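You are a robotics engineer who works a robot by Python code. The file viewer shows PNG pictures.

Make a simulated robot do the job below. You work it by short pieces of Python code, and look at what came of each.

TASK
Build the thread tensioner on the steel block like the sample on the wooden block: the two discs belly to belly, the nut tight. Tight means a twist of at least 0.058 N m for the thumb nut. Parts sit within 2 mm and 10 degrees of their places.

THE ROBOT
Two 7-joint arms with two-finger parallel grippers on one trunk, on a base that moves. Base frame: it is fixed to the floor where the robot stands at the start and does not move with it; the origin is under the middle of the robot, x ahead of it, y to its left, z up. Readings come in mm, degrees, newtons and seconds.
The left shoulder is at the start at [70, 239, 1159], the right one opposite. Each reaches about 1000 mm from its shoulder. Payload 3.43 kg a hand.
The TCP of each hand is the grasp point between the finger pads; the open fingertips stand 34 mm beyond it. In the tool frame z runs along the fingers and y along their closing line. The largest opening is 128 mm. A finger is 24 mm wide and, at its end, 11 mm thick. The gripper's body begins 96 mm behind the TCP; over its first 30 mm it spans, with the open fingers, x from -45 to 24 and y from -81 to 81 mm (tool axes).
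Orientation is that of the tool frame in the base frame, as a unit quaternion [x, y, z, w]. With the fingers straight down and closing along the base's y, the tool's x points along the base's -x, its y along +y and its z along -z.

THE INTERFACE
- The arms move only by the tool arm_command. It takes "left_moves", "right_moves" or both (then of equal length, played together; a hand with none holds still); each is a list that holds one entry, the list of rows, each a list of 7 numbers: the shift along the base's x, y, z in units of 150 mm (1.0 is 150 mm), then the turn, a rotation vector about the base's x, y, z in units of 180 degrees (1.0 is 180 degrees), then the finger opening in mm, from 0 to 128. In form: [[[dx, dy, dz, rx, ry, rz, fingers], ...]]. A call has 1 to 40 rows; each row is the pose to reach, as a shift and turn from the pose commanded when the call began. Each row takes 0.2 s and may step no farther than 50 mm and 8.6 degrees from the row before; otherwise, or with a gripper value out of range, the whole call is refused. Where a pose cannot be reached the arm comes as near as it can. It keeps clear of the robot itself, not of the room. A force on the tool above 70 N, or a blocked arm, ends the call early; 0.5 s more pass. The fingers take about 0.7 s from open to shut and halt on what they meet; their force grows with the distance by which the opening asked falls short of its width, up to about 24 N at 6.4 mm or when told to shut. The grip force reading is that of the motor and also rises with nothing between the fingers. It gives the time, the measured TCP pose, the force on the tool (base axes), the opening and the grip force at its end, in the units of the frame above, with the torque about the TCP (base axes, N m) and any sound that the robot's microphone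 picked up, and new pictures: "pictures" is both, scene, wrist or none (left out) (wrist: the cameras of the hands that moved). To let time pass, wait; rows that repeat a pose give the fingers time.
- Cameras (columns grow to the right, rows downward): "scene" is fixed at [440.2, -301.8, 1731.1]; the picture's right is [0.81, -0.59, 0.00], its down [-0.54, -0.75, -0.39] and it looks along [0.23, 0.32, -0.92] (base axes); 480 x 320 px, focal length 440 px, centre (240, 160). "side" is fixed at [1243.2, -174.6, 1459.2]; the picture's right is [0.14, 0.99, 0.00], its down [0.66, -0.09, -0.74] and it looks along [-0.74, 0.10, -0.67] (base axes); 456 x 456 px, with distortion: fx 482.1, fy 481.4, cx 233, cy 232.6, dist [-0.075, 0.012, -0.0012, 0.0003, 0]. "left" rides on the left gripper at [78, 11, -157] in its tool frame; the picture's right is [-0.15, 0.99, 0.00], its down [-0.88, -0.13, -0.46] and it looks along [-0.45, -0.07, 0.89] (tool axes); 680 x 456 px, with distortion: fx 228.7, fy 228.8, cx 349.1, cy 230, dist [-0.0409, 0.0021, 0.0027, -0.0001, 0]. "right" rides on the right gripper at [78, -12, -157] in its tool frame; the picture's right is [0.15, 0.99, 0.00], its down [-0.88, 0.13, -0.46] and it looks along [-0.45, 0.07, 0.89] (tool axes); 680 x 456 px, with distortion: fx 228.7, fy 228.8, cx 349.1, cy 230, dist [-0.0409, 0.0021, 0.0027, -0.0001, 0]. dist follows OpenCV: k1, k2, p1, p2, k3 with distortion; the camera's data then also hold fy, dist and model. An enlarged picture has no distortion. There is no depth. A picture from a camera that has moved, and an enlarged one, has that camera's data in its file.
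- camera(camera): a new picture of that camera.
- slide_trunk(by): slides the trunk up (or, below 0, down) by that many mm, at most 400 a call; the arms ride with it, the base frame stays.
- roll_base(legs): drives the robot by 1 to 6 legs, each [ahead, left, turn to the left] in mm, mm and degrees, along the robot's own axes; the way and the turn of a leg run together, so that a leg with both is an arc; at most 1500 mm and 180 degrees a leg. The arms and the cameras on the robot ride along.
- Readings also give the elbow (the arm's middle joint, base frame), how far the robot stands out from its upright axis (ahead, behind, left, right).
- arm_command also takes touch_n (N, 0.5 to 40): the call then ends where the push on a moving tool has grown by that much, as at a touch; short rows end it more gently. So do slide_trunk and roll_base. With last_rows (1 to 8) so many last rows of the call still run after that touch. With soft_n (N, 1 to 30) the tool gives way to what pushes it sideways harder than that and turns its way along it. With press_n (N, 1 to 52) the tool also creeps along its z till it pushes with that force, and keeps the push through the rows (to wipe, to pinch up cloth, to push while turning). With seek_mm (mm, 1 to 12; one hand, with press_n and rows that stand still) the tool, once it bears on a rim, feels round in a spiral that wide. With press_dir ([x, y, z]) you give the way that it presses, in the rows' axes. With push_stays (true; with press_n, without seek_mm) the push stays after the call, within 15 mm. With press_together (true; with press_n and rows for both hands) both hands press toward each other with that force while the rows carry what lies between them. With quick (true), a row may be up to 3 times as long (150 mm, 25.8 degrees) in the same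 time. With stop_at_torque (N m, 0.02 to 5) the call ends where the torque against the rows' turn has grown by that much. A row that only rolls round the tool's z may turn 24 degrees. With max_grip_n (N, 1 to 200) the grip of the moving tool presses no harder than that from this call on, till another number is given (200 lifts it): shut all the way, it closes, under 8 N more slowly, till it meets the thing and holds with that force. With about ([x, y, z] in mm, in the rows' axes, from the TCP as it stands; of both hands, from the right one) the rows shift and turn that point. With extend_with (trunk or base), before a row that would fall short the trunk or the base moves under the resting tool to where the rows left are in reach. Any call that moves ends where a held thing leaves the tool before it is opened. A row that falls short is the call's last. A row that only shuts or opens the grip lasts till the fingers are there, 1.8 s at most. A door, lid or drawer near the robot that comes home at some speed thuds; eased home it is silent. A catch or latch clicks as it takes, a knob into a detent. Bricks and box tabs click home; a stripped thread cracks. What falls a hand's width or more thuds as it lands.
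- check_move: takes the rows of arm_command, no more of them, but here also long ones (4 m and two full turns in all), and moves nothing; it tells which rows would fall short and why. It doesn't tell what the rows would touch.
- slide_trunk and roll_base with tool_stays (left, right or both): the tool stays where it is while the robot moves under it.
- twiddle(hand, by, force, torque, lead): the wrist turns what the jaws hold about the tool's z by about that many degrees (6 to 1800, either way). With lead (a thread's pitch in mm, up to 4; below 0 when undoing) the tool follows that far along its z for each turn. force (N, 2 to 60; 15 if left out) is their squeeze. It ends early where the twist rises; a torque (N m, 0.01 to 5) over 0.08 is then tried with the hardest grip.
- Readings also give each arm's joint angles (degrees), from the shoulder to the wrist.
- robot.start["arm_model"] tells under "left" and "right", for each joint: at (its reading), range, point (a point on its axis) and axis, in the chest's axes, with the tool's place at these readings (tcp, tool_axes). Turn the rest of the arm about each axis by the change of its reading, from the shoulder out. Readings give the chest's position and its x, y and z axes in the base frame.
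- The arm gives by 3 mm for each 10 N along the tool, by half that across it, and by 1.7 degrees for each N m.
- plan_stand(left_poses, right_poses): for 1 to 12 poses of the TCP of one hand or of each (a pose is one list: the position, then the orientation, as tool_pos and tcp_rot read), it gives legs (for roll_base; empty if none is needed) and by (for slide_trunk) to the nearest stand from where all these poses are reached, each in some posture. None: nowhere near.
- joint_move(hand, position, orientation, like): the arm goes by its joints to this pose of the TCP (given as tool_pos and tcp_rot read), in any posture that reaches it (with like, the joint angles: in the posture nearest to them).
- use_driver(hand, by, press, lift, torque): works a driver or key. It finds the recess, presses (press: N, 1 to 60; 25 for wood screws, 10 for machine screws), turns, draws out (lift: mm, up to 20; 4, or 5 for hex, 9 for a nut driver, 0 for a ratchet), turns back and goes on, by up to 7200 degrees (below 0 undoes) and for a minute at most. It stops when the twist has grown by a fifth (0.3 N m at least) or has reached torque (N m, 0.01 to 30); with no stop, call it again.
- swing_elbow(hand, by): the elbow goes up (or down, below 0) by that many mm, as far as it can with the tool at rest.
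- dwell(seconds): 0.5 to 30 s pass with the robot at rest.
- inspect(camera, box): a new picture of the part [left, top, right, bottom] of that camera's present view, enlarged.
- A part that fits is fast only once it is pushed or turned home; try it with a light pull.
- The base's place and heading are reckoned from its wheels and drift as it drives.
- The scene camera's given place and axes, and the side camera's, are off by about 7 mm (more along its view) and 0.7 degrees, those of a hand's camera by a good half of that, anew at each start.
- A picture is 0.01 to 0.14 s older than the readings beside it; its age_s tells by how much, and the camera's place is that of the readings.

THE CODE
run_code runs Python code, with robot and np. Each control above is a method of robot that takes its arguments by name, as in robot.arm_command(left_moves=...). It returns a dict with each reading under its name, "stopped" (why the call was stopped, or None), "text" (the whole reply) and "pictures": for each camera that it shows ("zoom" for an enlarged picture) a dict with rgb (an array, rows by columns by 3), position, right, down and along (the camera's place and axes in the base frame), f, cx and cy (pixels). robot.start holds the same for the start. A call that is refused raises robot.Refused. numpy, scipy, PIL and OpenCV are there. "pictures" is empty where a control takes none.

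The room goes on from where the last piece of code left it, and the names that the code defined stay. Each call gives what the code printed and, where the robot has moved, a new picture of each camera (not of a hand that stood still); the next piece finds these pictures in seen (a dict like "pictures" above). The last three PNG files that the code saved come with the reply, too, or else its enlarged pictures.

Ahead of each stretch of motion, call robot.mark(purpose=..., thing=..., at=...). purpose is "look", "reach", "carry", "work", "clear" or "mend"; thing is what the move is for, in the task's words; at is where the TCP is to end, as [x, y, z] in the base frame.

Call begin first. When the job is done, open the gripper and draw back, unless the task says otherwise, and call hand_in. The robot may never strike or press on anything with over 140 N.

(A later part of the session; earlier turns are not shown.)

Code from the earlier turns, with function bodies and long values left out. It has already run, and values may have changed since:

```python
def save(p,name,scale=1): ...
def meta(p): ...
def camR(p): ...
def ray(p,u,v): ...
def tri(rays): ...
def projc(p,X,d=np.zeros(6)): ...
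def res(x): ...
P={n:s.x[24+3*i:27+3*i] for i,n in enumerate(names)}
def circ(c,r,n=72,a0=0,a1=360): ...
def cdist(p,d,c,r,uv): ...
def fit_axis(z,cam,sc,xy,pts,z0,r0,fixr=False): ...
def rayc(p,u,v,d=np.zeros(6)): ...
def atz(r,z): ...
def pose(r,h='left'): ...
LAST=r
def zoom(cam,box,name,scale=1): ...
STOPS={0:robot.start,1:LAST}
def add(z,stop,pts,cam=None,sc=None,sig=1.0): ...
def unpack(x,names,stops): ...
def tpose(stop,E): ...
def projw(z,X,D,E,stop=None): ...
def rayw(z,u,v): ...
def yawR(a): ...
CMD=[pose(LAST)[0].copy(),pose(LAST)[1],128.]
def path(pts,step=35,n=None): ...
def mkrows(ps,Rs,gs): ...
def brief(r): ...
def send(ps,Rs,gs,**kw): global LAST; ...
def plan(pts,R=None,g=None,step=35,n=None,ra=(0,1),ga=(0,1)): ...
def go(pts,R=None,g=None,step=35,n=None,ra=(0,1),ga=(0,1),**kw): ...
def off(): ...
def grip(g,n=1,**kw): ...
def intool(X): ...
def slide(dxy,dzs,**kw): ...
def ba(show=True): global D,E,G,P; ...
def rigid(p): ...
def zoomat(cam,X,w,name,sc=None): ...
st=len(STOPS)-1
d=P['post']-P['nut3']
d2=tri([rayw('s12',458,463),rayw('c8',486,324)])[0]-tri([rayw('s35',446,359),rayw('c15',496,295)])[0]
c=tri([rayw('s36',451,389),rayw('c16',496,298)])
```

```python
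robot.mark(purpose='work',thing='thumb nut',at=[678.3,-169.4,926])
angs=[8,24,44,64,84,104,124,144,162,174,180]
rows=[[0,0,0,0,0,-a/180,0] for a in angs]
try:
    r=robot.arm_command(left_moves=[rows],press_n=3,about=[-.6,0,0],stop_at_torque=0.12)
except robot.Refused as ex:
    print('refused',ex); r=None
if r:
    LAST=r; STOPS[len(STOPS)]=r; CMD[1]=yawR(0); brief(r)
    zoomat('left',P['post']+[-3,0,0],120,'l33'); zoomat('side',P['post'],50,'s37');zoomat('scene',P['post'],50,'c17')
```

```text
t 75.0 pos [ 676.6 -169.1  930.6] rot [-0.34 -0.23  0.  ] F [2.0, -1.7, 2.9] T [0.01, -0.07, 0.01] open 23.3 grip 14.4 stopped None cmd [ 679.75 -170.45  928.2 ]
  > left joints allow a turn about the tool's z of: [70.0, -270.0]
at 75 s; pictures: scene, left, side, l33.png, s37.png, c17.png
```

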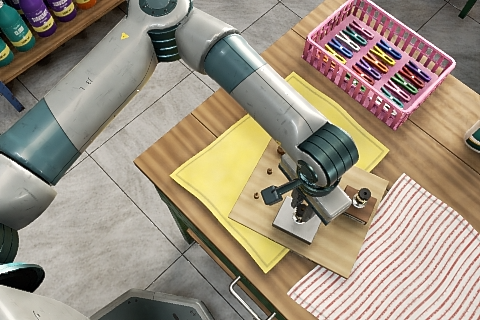

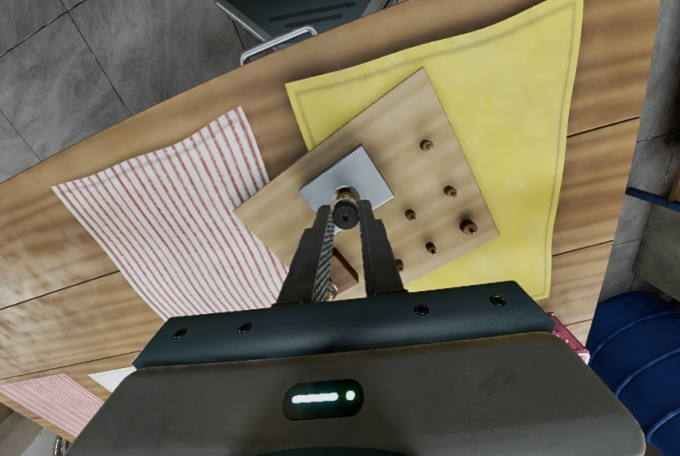

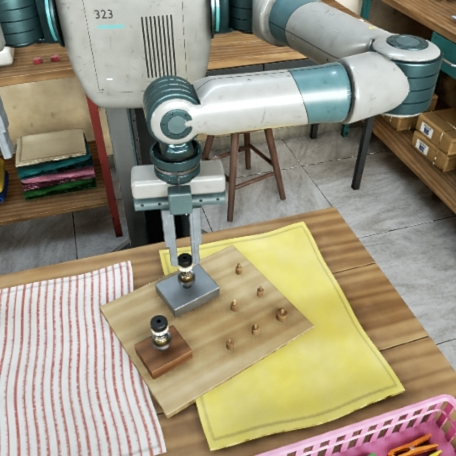

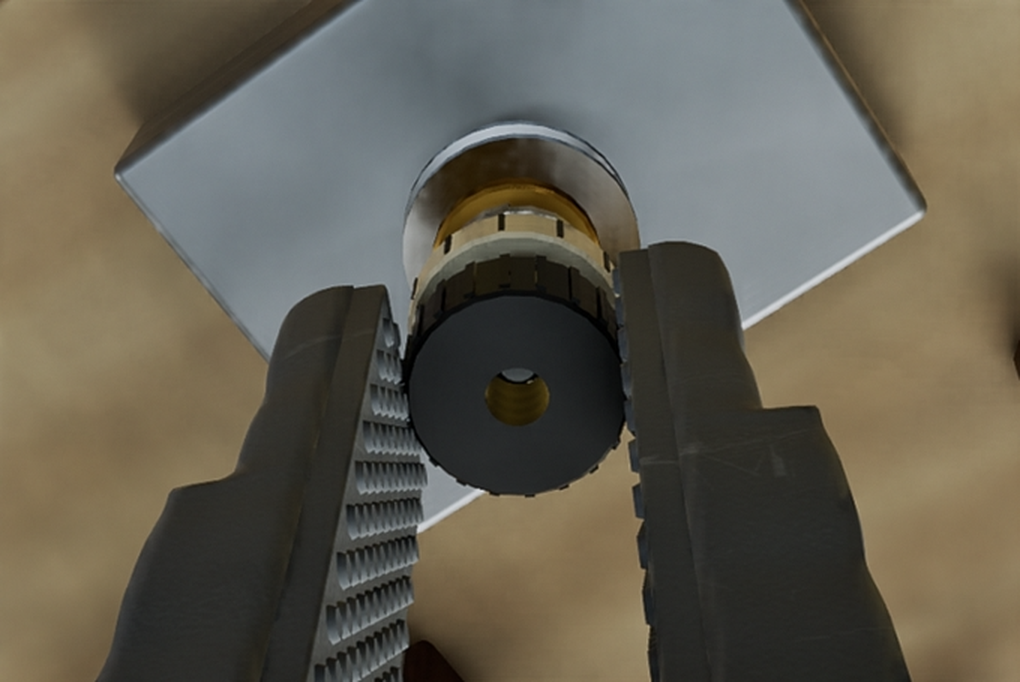

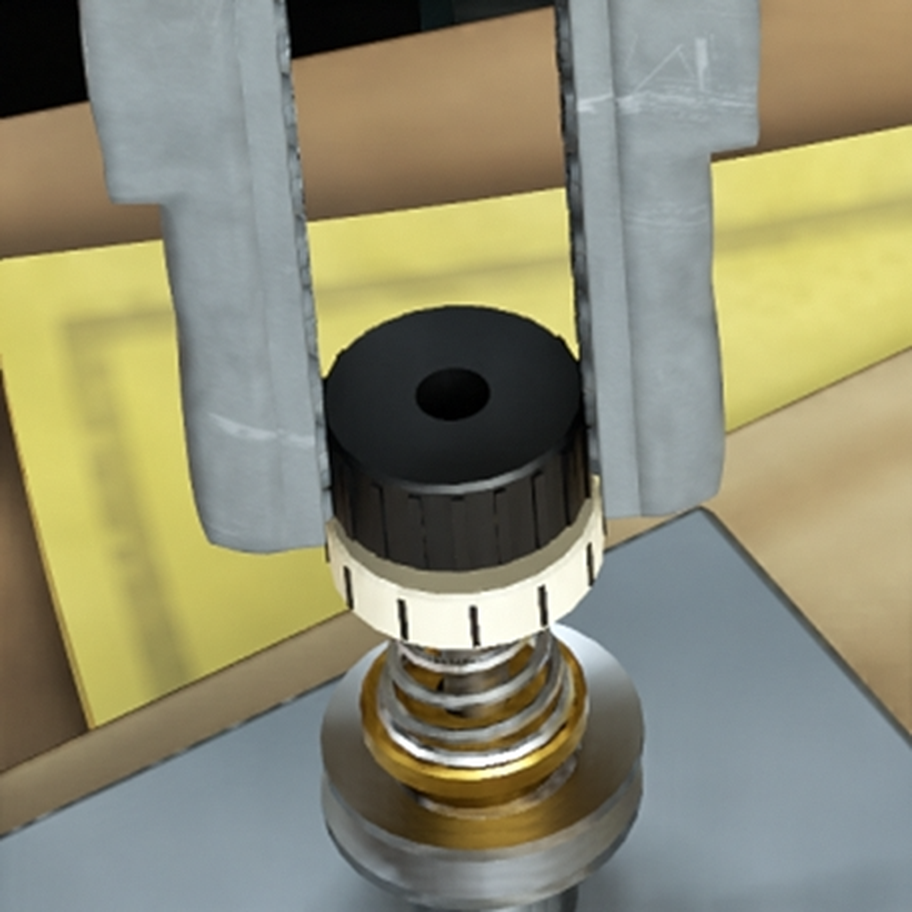

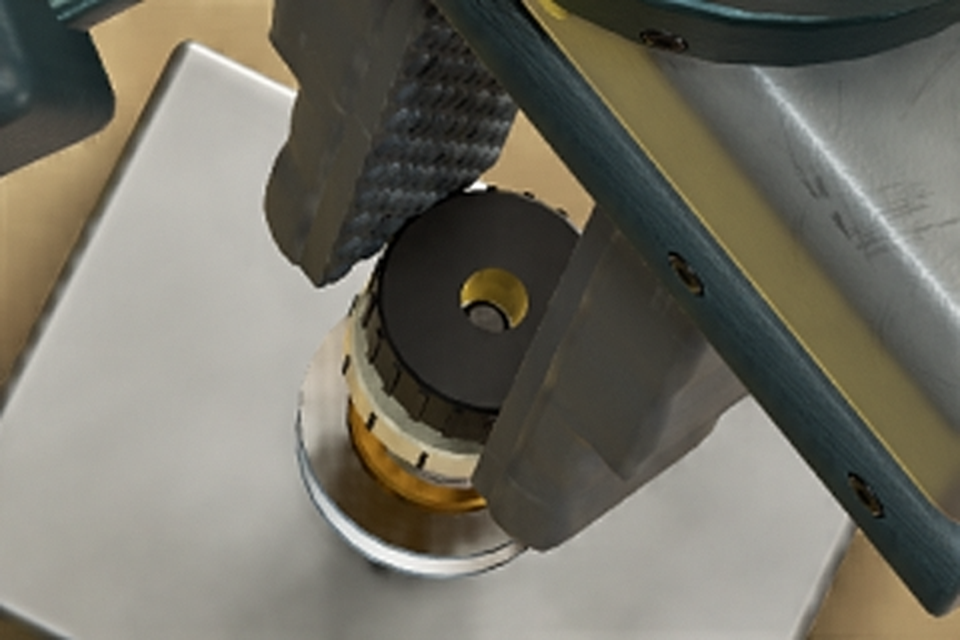

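```python
c=tri([rayw('s37',453,394),rayw('c17',495,299)]); print(c)
rows=[[.9/150,-.3/150,0,0,0,-a/180,0] for a in [8,26,44,54]]
r=robot.arm_command(left_moves=[rows],stop_at_torque=0.12); LAST=r; STOPS[len(STOPS)]=r; brief(r)
if not r['stopped']:
    r=robot.twiddle(hand='left',by=900,force=12,torque=0.08,lead=1.0); LAST=r; STOPS[len(STOPS)]=r; brief(r)
    zoomat('left',P['post'],120,'l34'); zoomat('side',P['post'],50,'s38');zoomat('scene',P['post'],50,'c18')
```

```text
(array([ 678.11, -169.31,  901.91]), [np.float64(0.051577062132343456), np.float64(0.051577062132401555)])
t 76.4 pos [ 677.1 -168.7  930.3] rot [ -0.36   0.   -54.1 ] F [-2.0, -1.2, 1.5] T [-0.02, 0.07, 0.0] open 23.3 grip 14.0 stopped None cmd [ 679.75 -170.45  928.2 ]
  > left joints allow a turn about the tool's z of: [20.0, -320.0]
t 114.5 pos [ 678.  -170.2  926.3] rot [  0.12   0.12 -54.26] F [-0.2, 0.0, 0.7] T [-0.01, -0.02, -0.02] open 36.3 grip 0.1 stopped None cmd [ 679.75 -170.45  928.2 ]
  > fingers rolled: 900.0
  > strokes: 6
at 115 s; pictures: scene, left, side, l34.png, s38.png, c18.png
```

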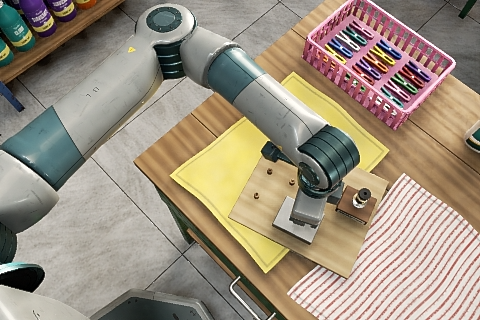

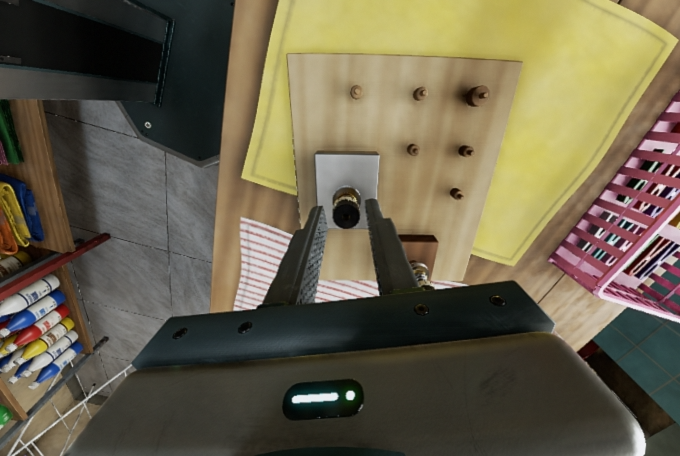

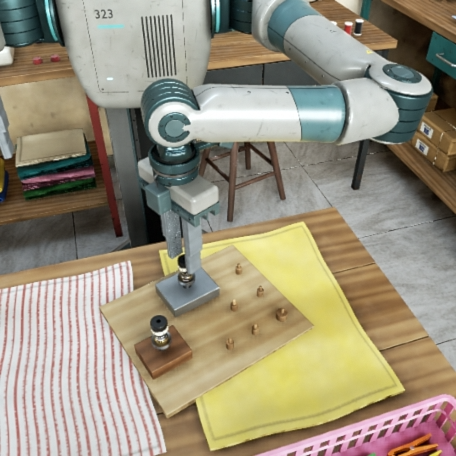

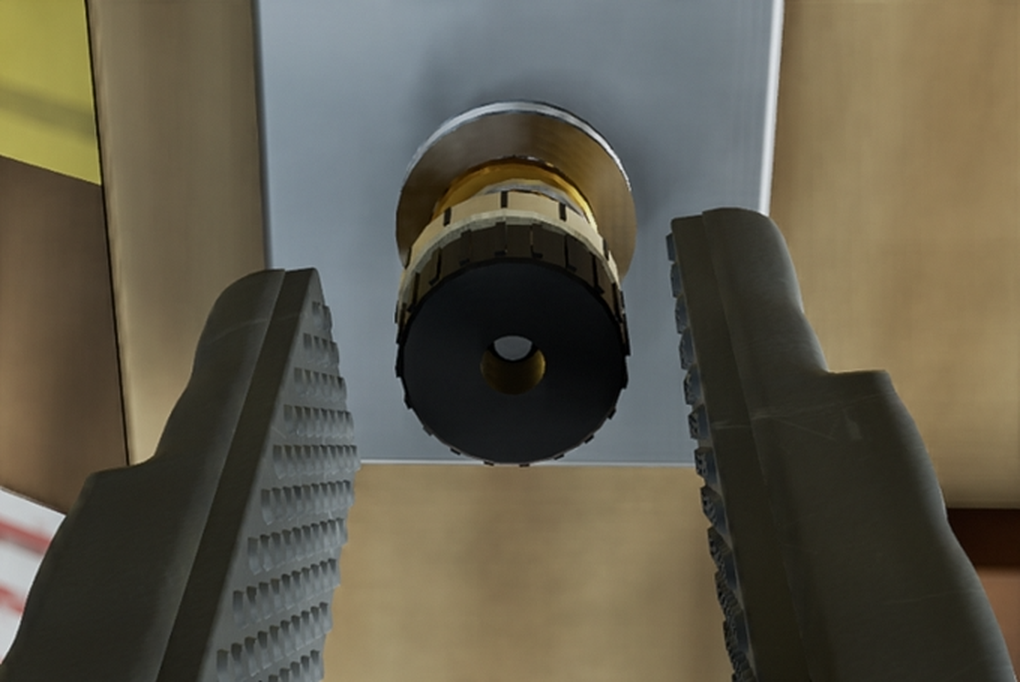

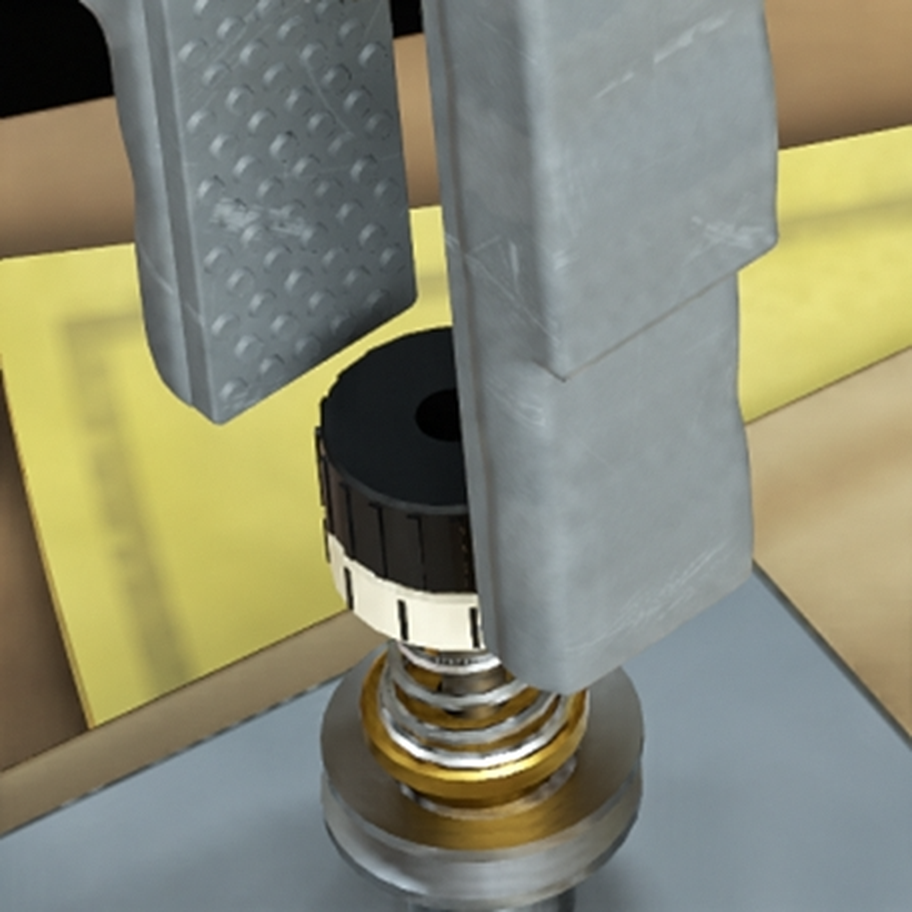

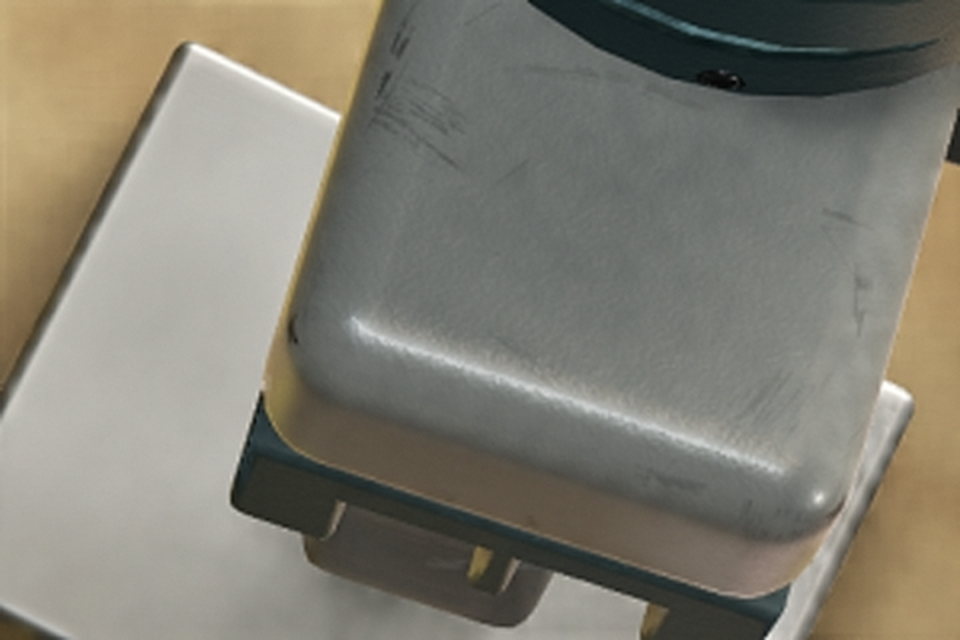

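```python
print(tri([rayw('s38',453,415),rayw('l34',513,364)]))
r=robot.twiddle(hand='left',by=900,force=15,torque=0.08,lead=1.0); LAST=r; STOPS[len(STOPS)]=r; brief(r); print(r['text'])
zoomat('left',P['post'],120,'l35'); zoomat('side',P['post'],50,'s39');zoomat('scene',P['post'],50,'c19')
```

```text
(array([ 678.09, -169.38,  899.23]), [np.float64(0.05376793643856051), np.float64(0.05376793643862063)])
t 143.1 pos [ 678.1 -170.   923.6] rot [  0.14  -0.7  123.79] F [-0.1, -0.3, -0.1] T [-0.01, 0.0, -0.02] open 36.4 grip 0.1 stopped the twist at the wrist rose to the torque asked for cmd [ 679.75 -170.45  928.2 ]
  > fingers rolled: 422.0
  > strokes: 5
  > stopped: the twist at the wrist rose to the torque asked for
time: 143.1
left_tool_pos: [678.1, -170.0, 923.6]
left_tcp_rot: [0.882, -0.471, -0.001, -0.005]
left_ft_force: [-0.1, -0.3, -0.1]
left_mean force: [-0.23, 0.62, -0.29]
left_wrist_torque: [-0.01, 0.0, -0.02]
left_opening: 36.4
left_grip_force: 0.1
left_joint angles: [79.3, 22.9, -75.5, 108.6, -96.5, 103.2, 27.7]
left_elbow: [607.3, 154.0, 1092.6]
right_tool_pos: [583.1, -491.5, 1098.3]
right_tcp_rot: [0.001, 1.0, 0.001, -0.001]
right_ft_force: [0.3, -0.1, 0.7]
right_mean force: [-0.08, 0.23, -0.42]
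right_wrist_torque: [0.02, 0.01, 0.0]
right_opening: 128.2
right_grip_force: 0.1
right_joint angles: [91.5, 51.2, -59.2, 125.8, -69.2, 114.8, -100.6]
right_elbow: [494.0, -782.5, 1184.8]
trunk travel left (down, up): [-640.0, 300.0]
robot x, y, heading: [131.8, -223.6, -0.0]
stands out: [611.0, 299.0, 447.0, 638.0]
chest position: [140.3, -223.8, 1158.5]
chest axes: [[1.0, -0.0025, -0.0041], [0.0025, 1.0, 0.001], [0.0041, -0.001, 1.0]]
fingers rolled: 422.0
strokes: 5
stopped: the twist at the wrist rose to the torque asked for
at 143 s; pictures: scene, left, side, l35.png, s39.png, c19.png
```

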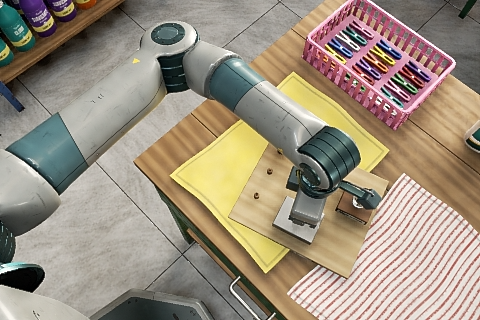

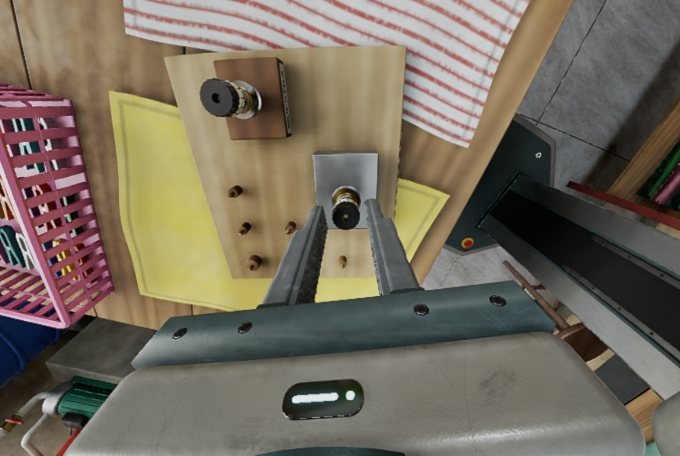

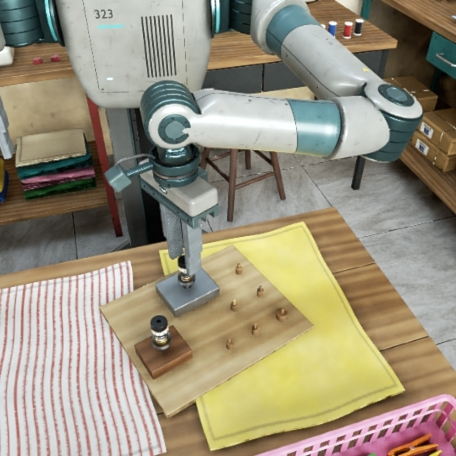

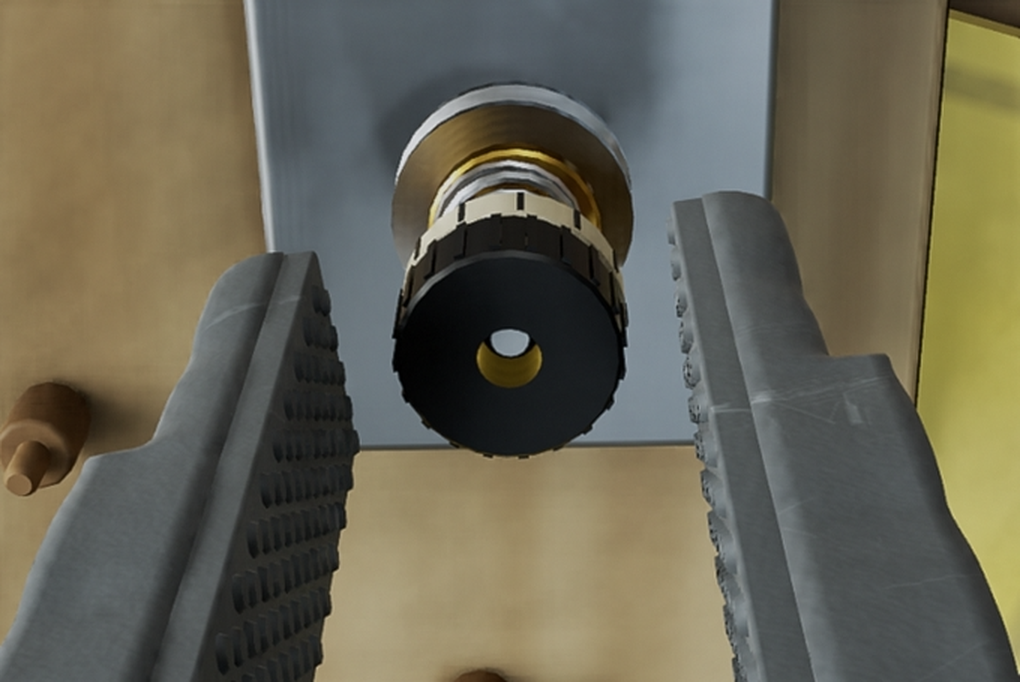

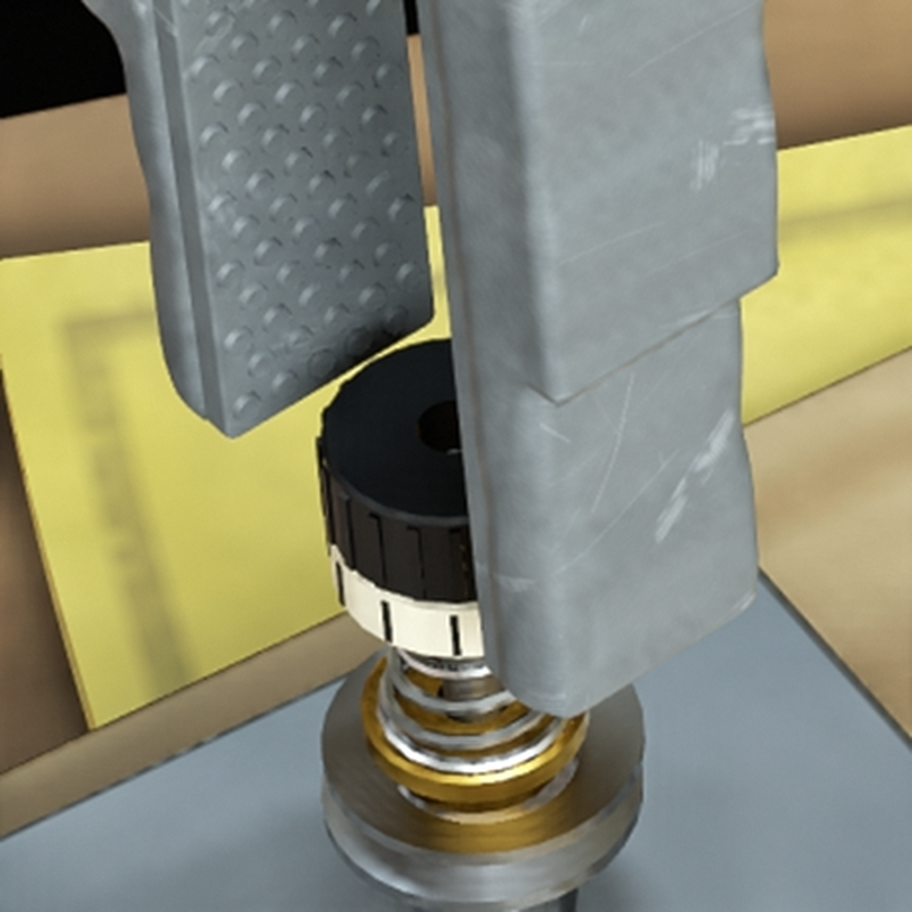

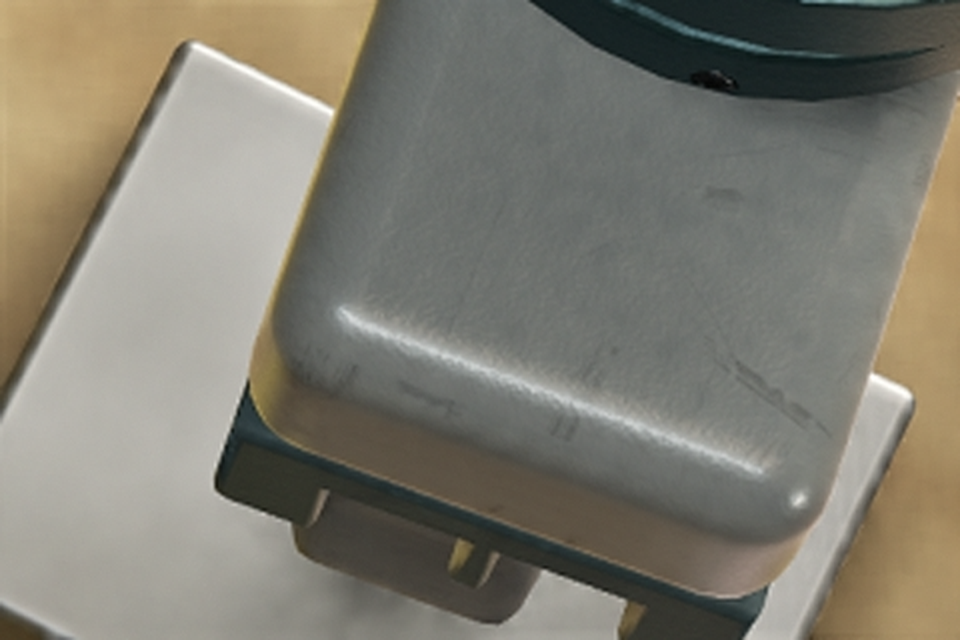

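```python
CMD[:]=[pose(LAST)[0].copy(),pose(LAST)[1],36.4]
robot.mark(purpose='clear',thing='thumb nut',at=[678,-170,1040])
r=go([CMD[0]+[0,0,116]],g=70,step=32)
zoomat('side',P['post']+[0,0,-18],50,'s40'); zoomat('side',P['snut']+[0,0,-24],56,'s41'); zoomat('left',[720,-180,870],200,'l36')
```

```text
t 144.9 pos [ 677.6 -170.7 1039.2] rot [ -0.    -0.7  123.89] F [-0.1, -0.1, -0.5] T [-0.01, 0.0, -0.01] open 70.4 grip 0.1 stopped None cmd [ 678.1 -170.  1039.6]
  > left joints allow a turn about the tool's z of: [200.0, -150.0]
at 145 s; pictures: scene, left, side, s40.png, s41.png, l36.png
```

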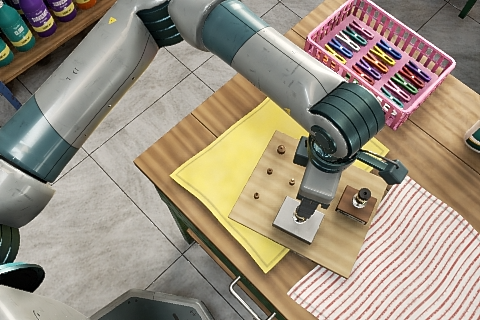

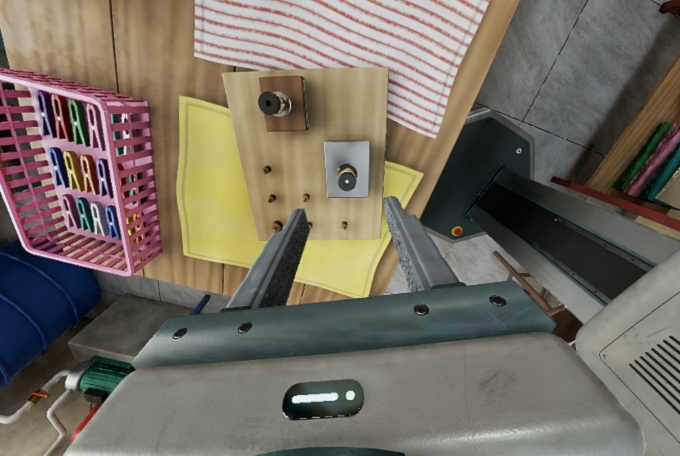

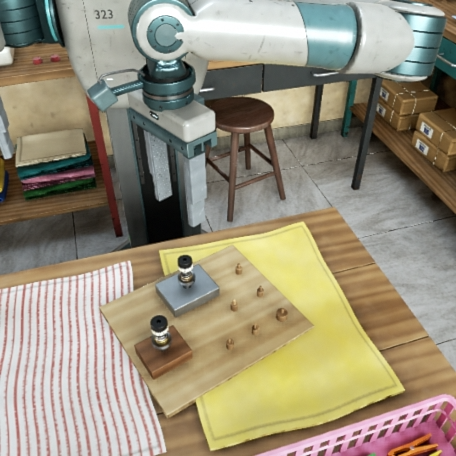

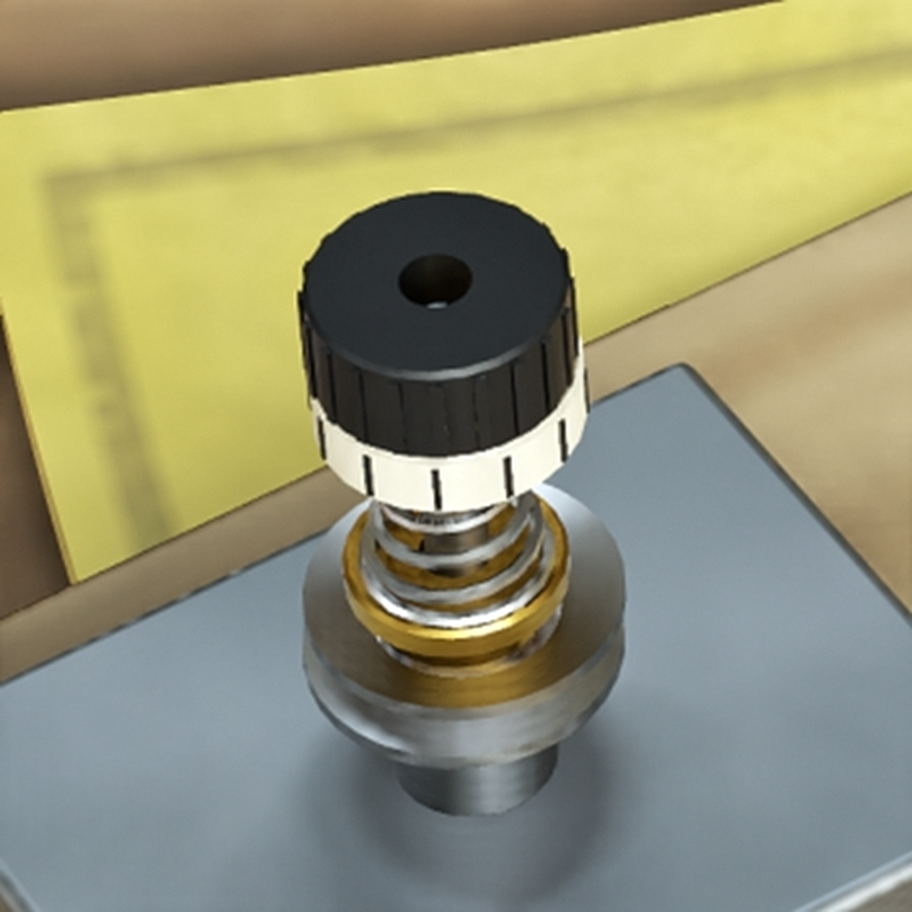

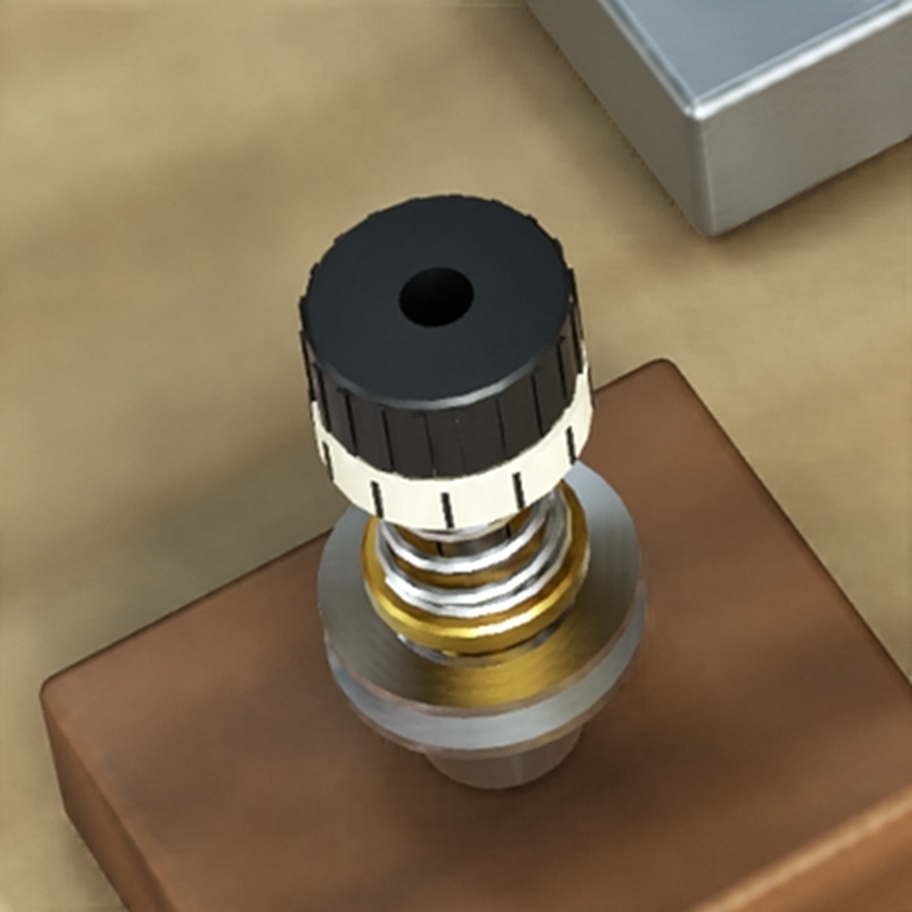

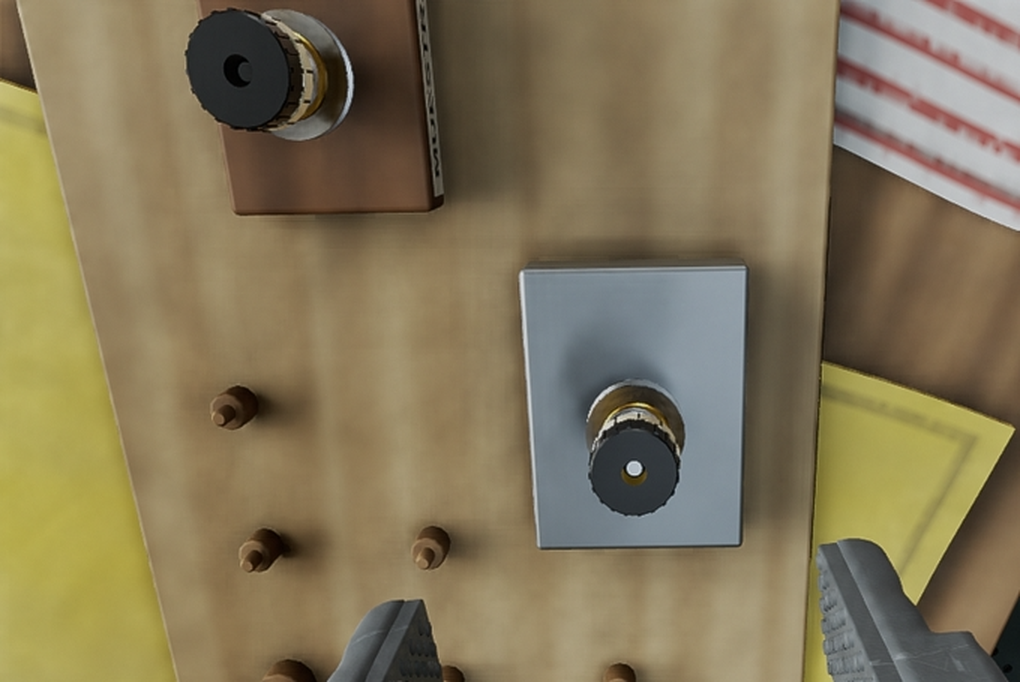

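```python
def hz(z,xy,uv,r,z0): return fit_axis(z,'side',2,xy,[uv],z0,r,True)[0][0]
for nm,z,xy,pts in [('built','s40',P['post'],[(478,815),(465,766),(465,709),(457,656),(450,511),(445,458),(435,280)]),('sample','s41',P['snut'],[(498,788),(480,757),(478,708),(473,654),(450,529),(443,478),(436,297)])]:
    hs=[hz(z,xy,uv,r_,z0) for uv,r_,z0 in zip(pts,[8,15,15,10.3,12.5,12],[834,849,858,859,881,888])]
    hs.append(tri([rayw(z,*pts[-1]),(np.array(xy),np.array([0,0,1.]))])[0][2]); print(nm,np.array(hs),np.array(hs)-hs[0])
```

```text
built [834.59 849.38 857.19 859.29 881.01 887.42 898.06] [ 0.   14.8  22.61 24.7  46.43 52.83 63.47]
sample [834.3  849.67 857.42 859.24 881.6  888.56 899.24] [ 0.   15.36 23.12 24.93 47.29 54.26 64.94]
at 145 s; pictures: none, as the robot has not moved
```

Request:
hand_in()

```text
Handed in.
```

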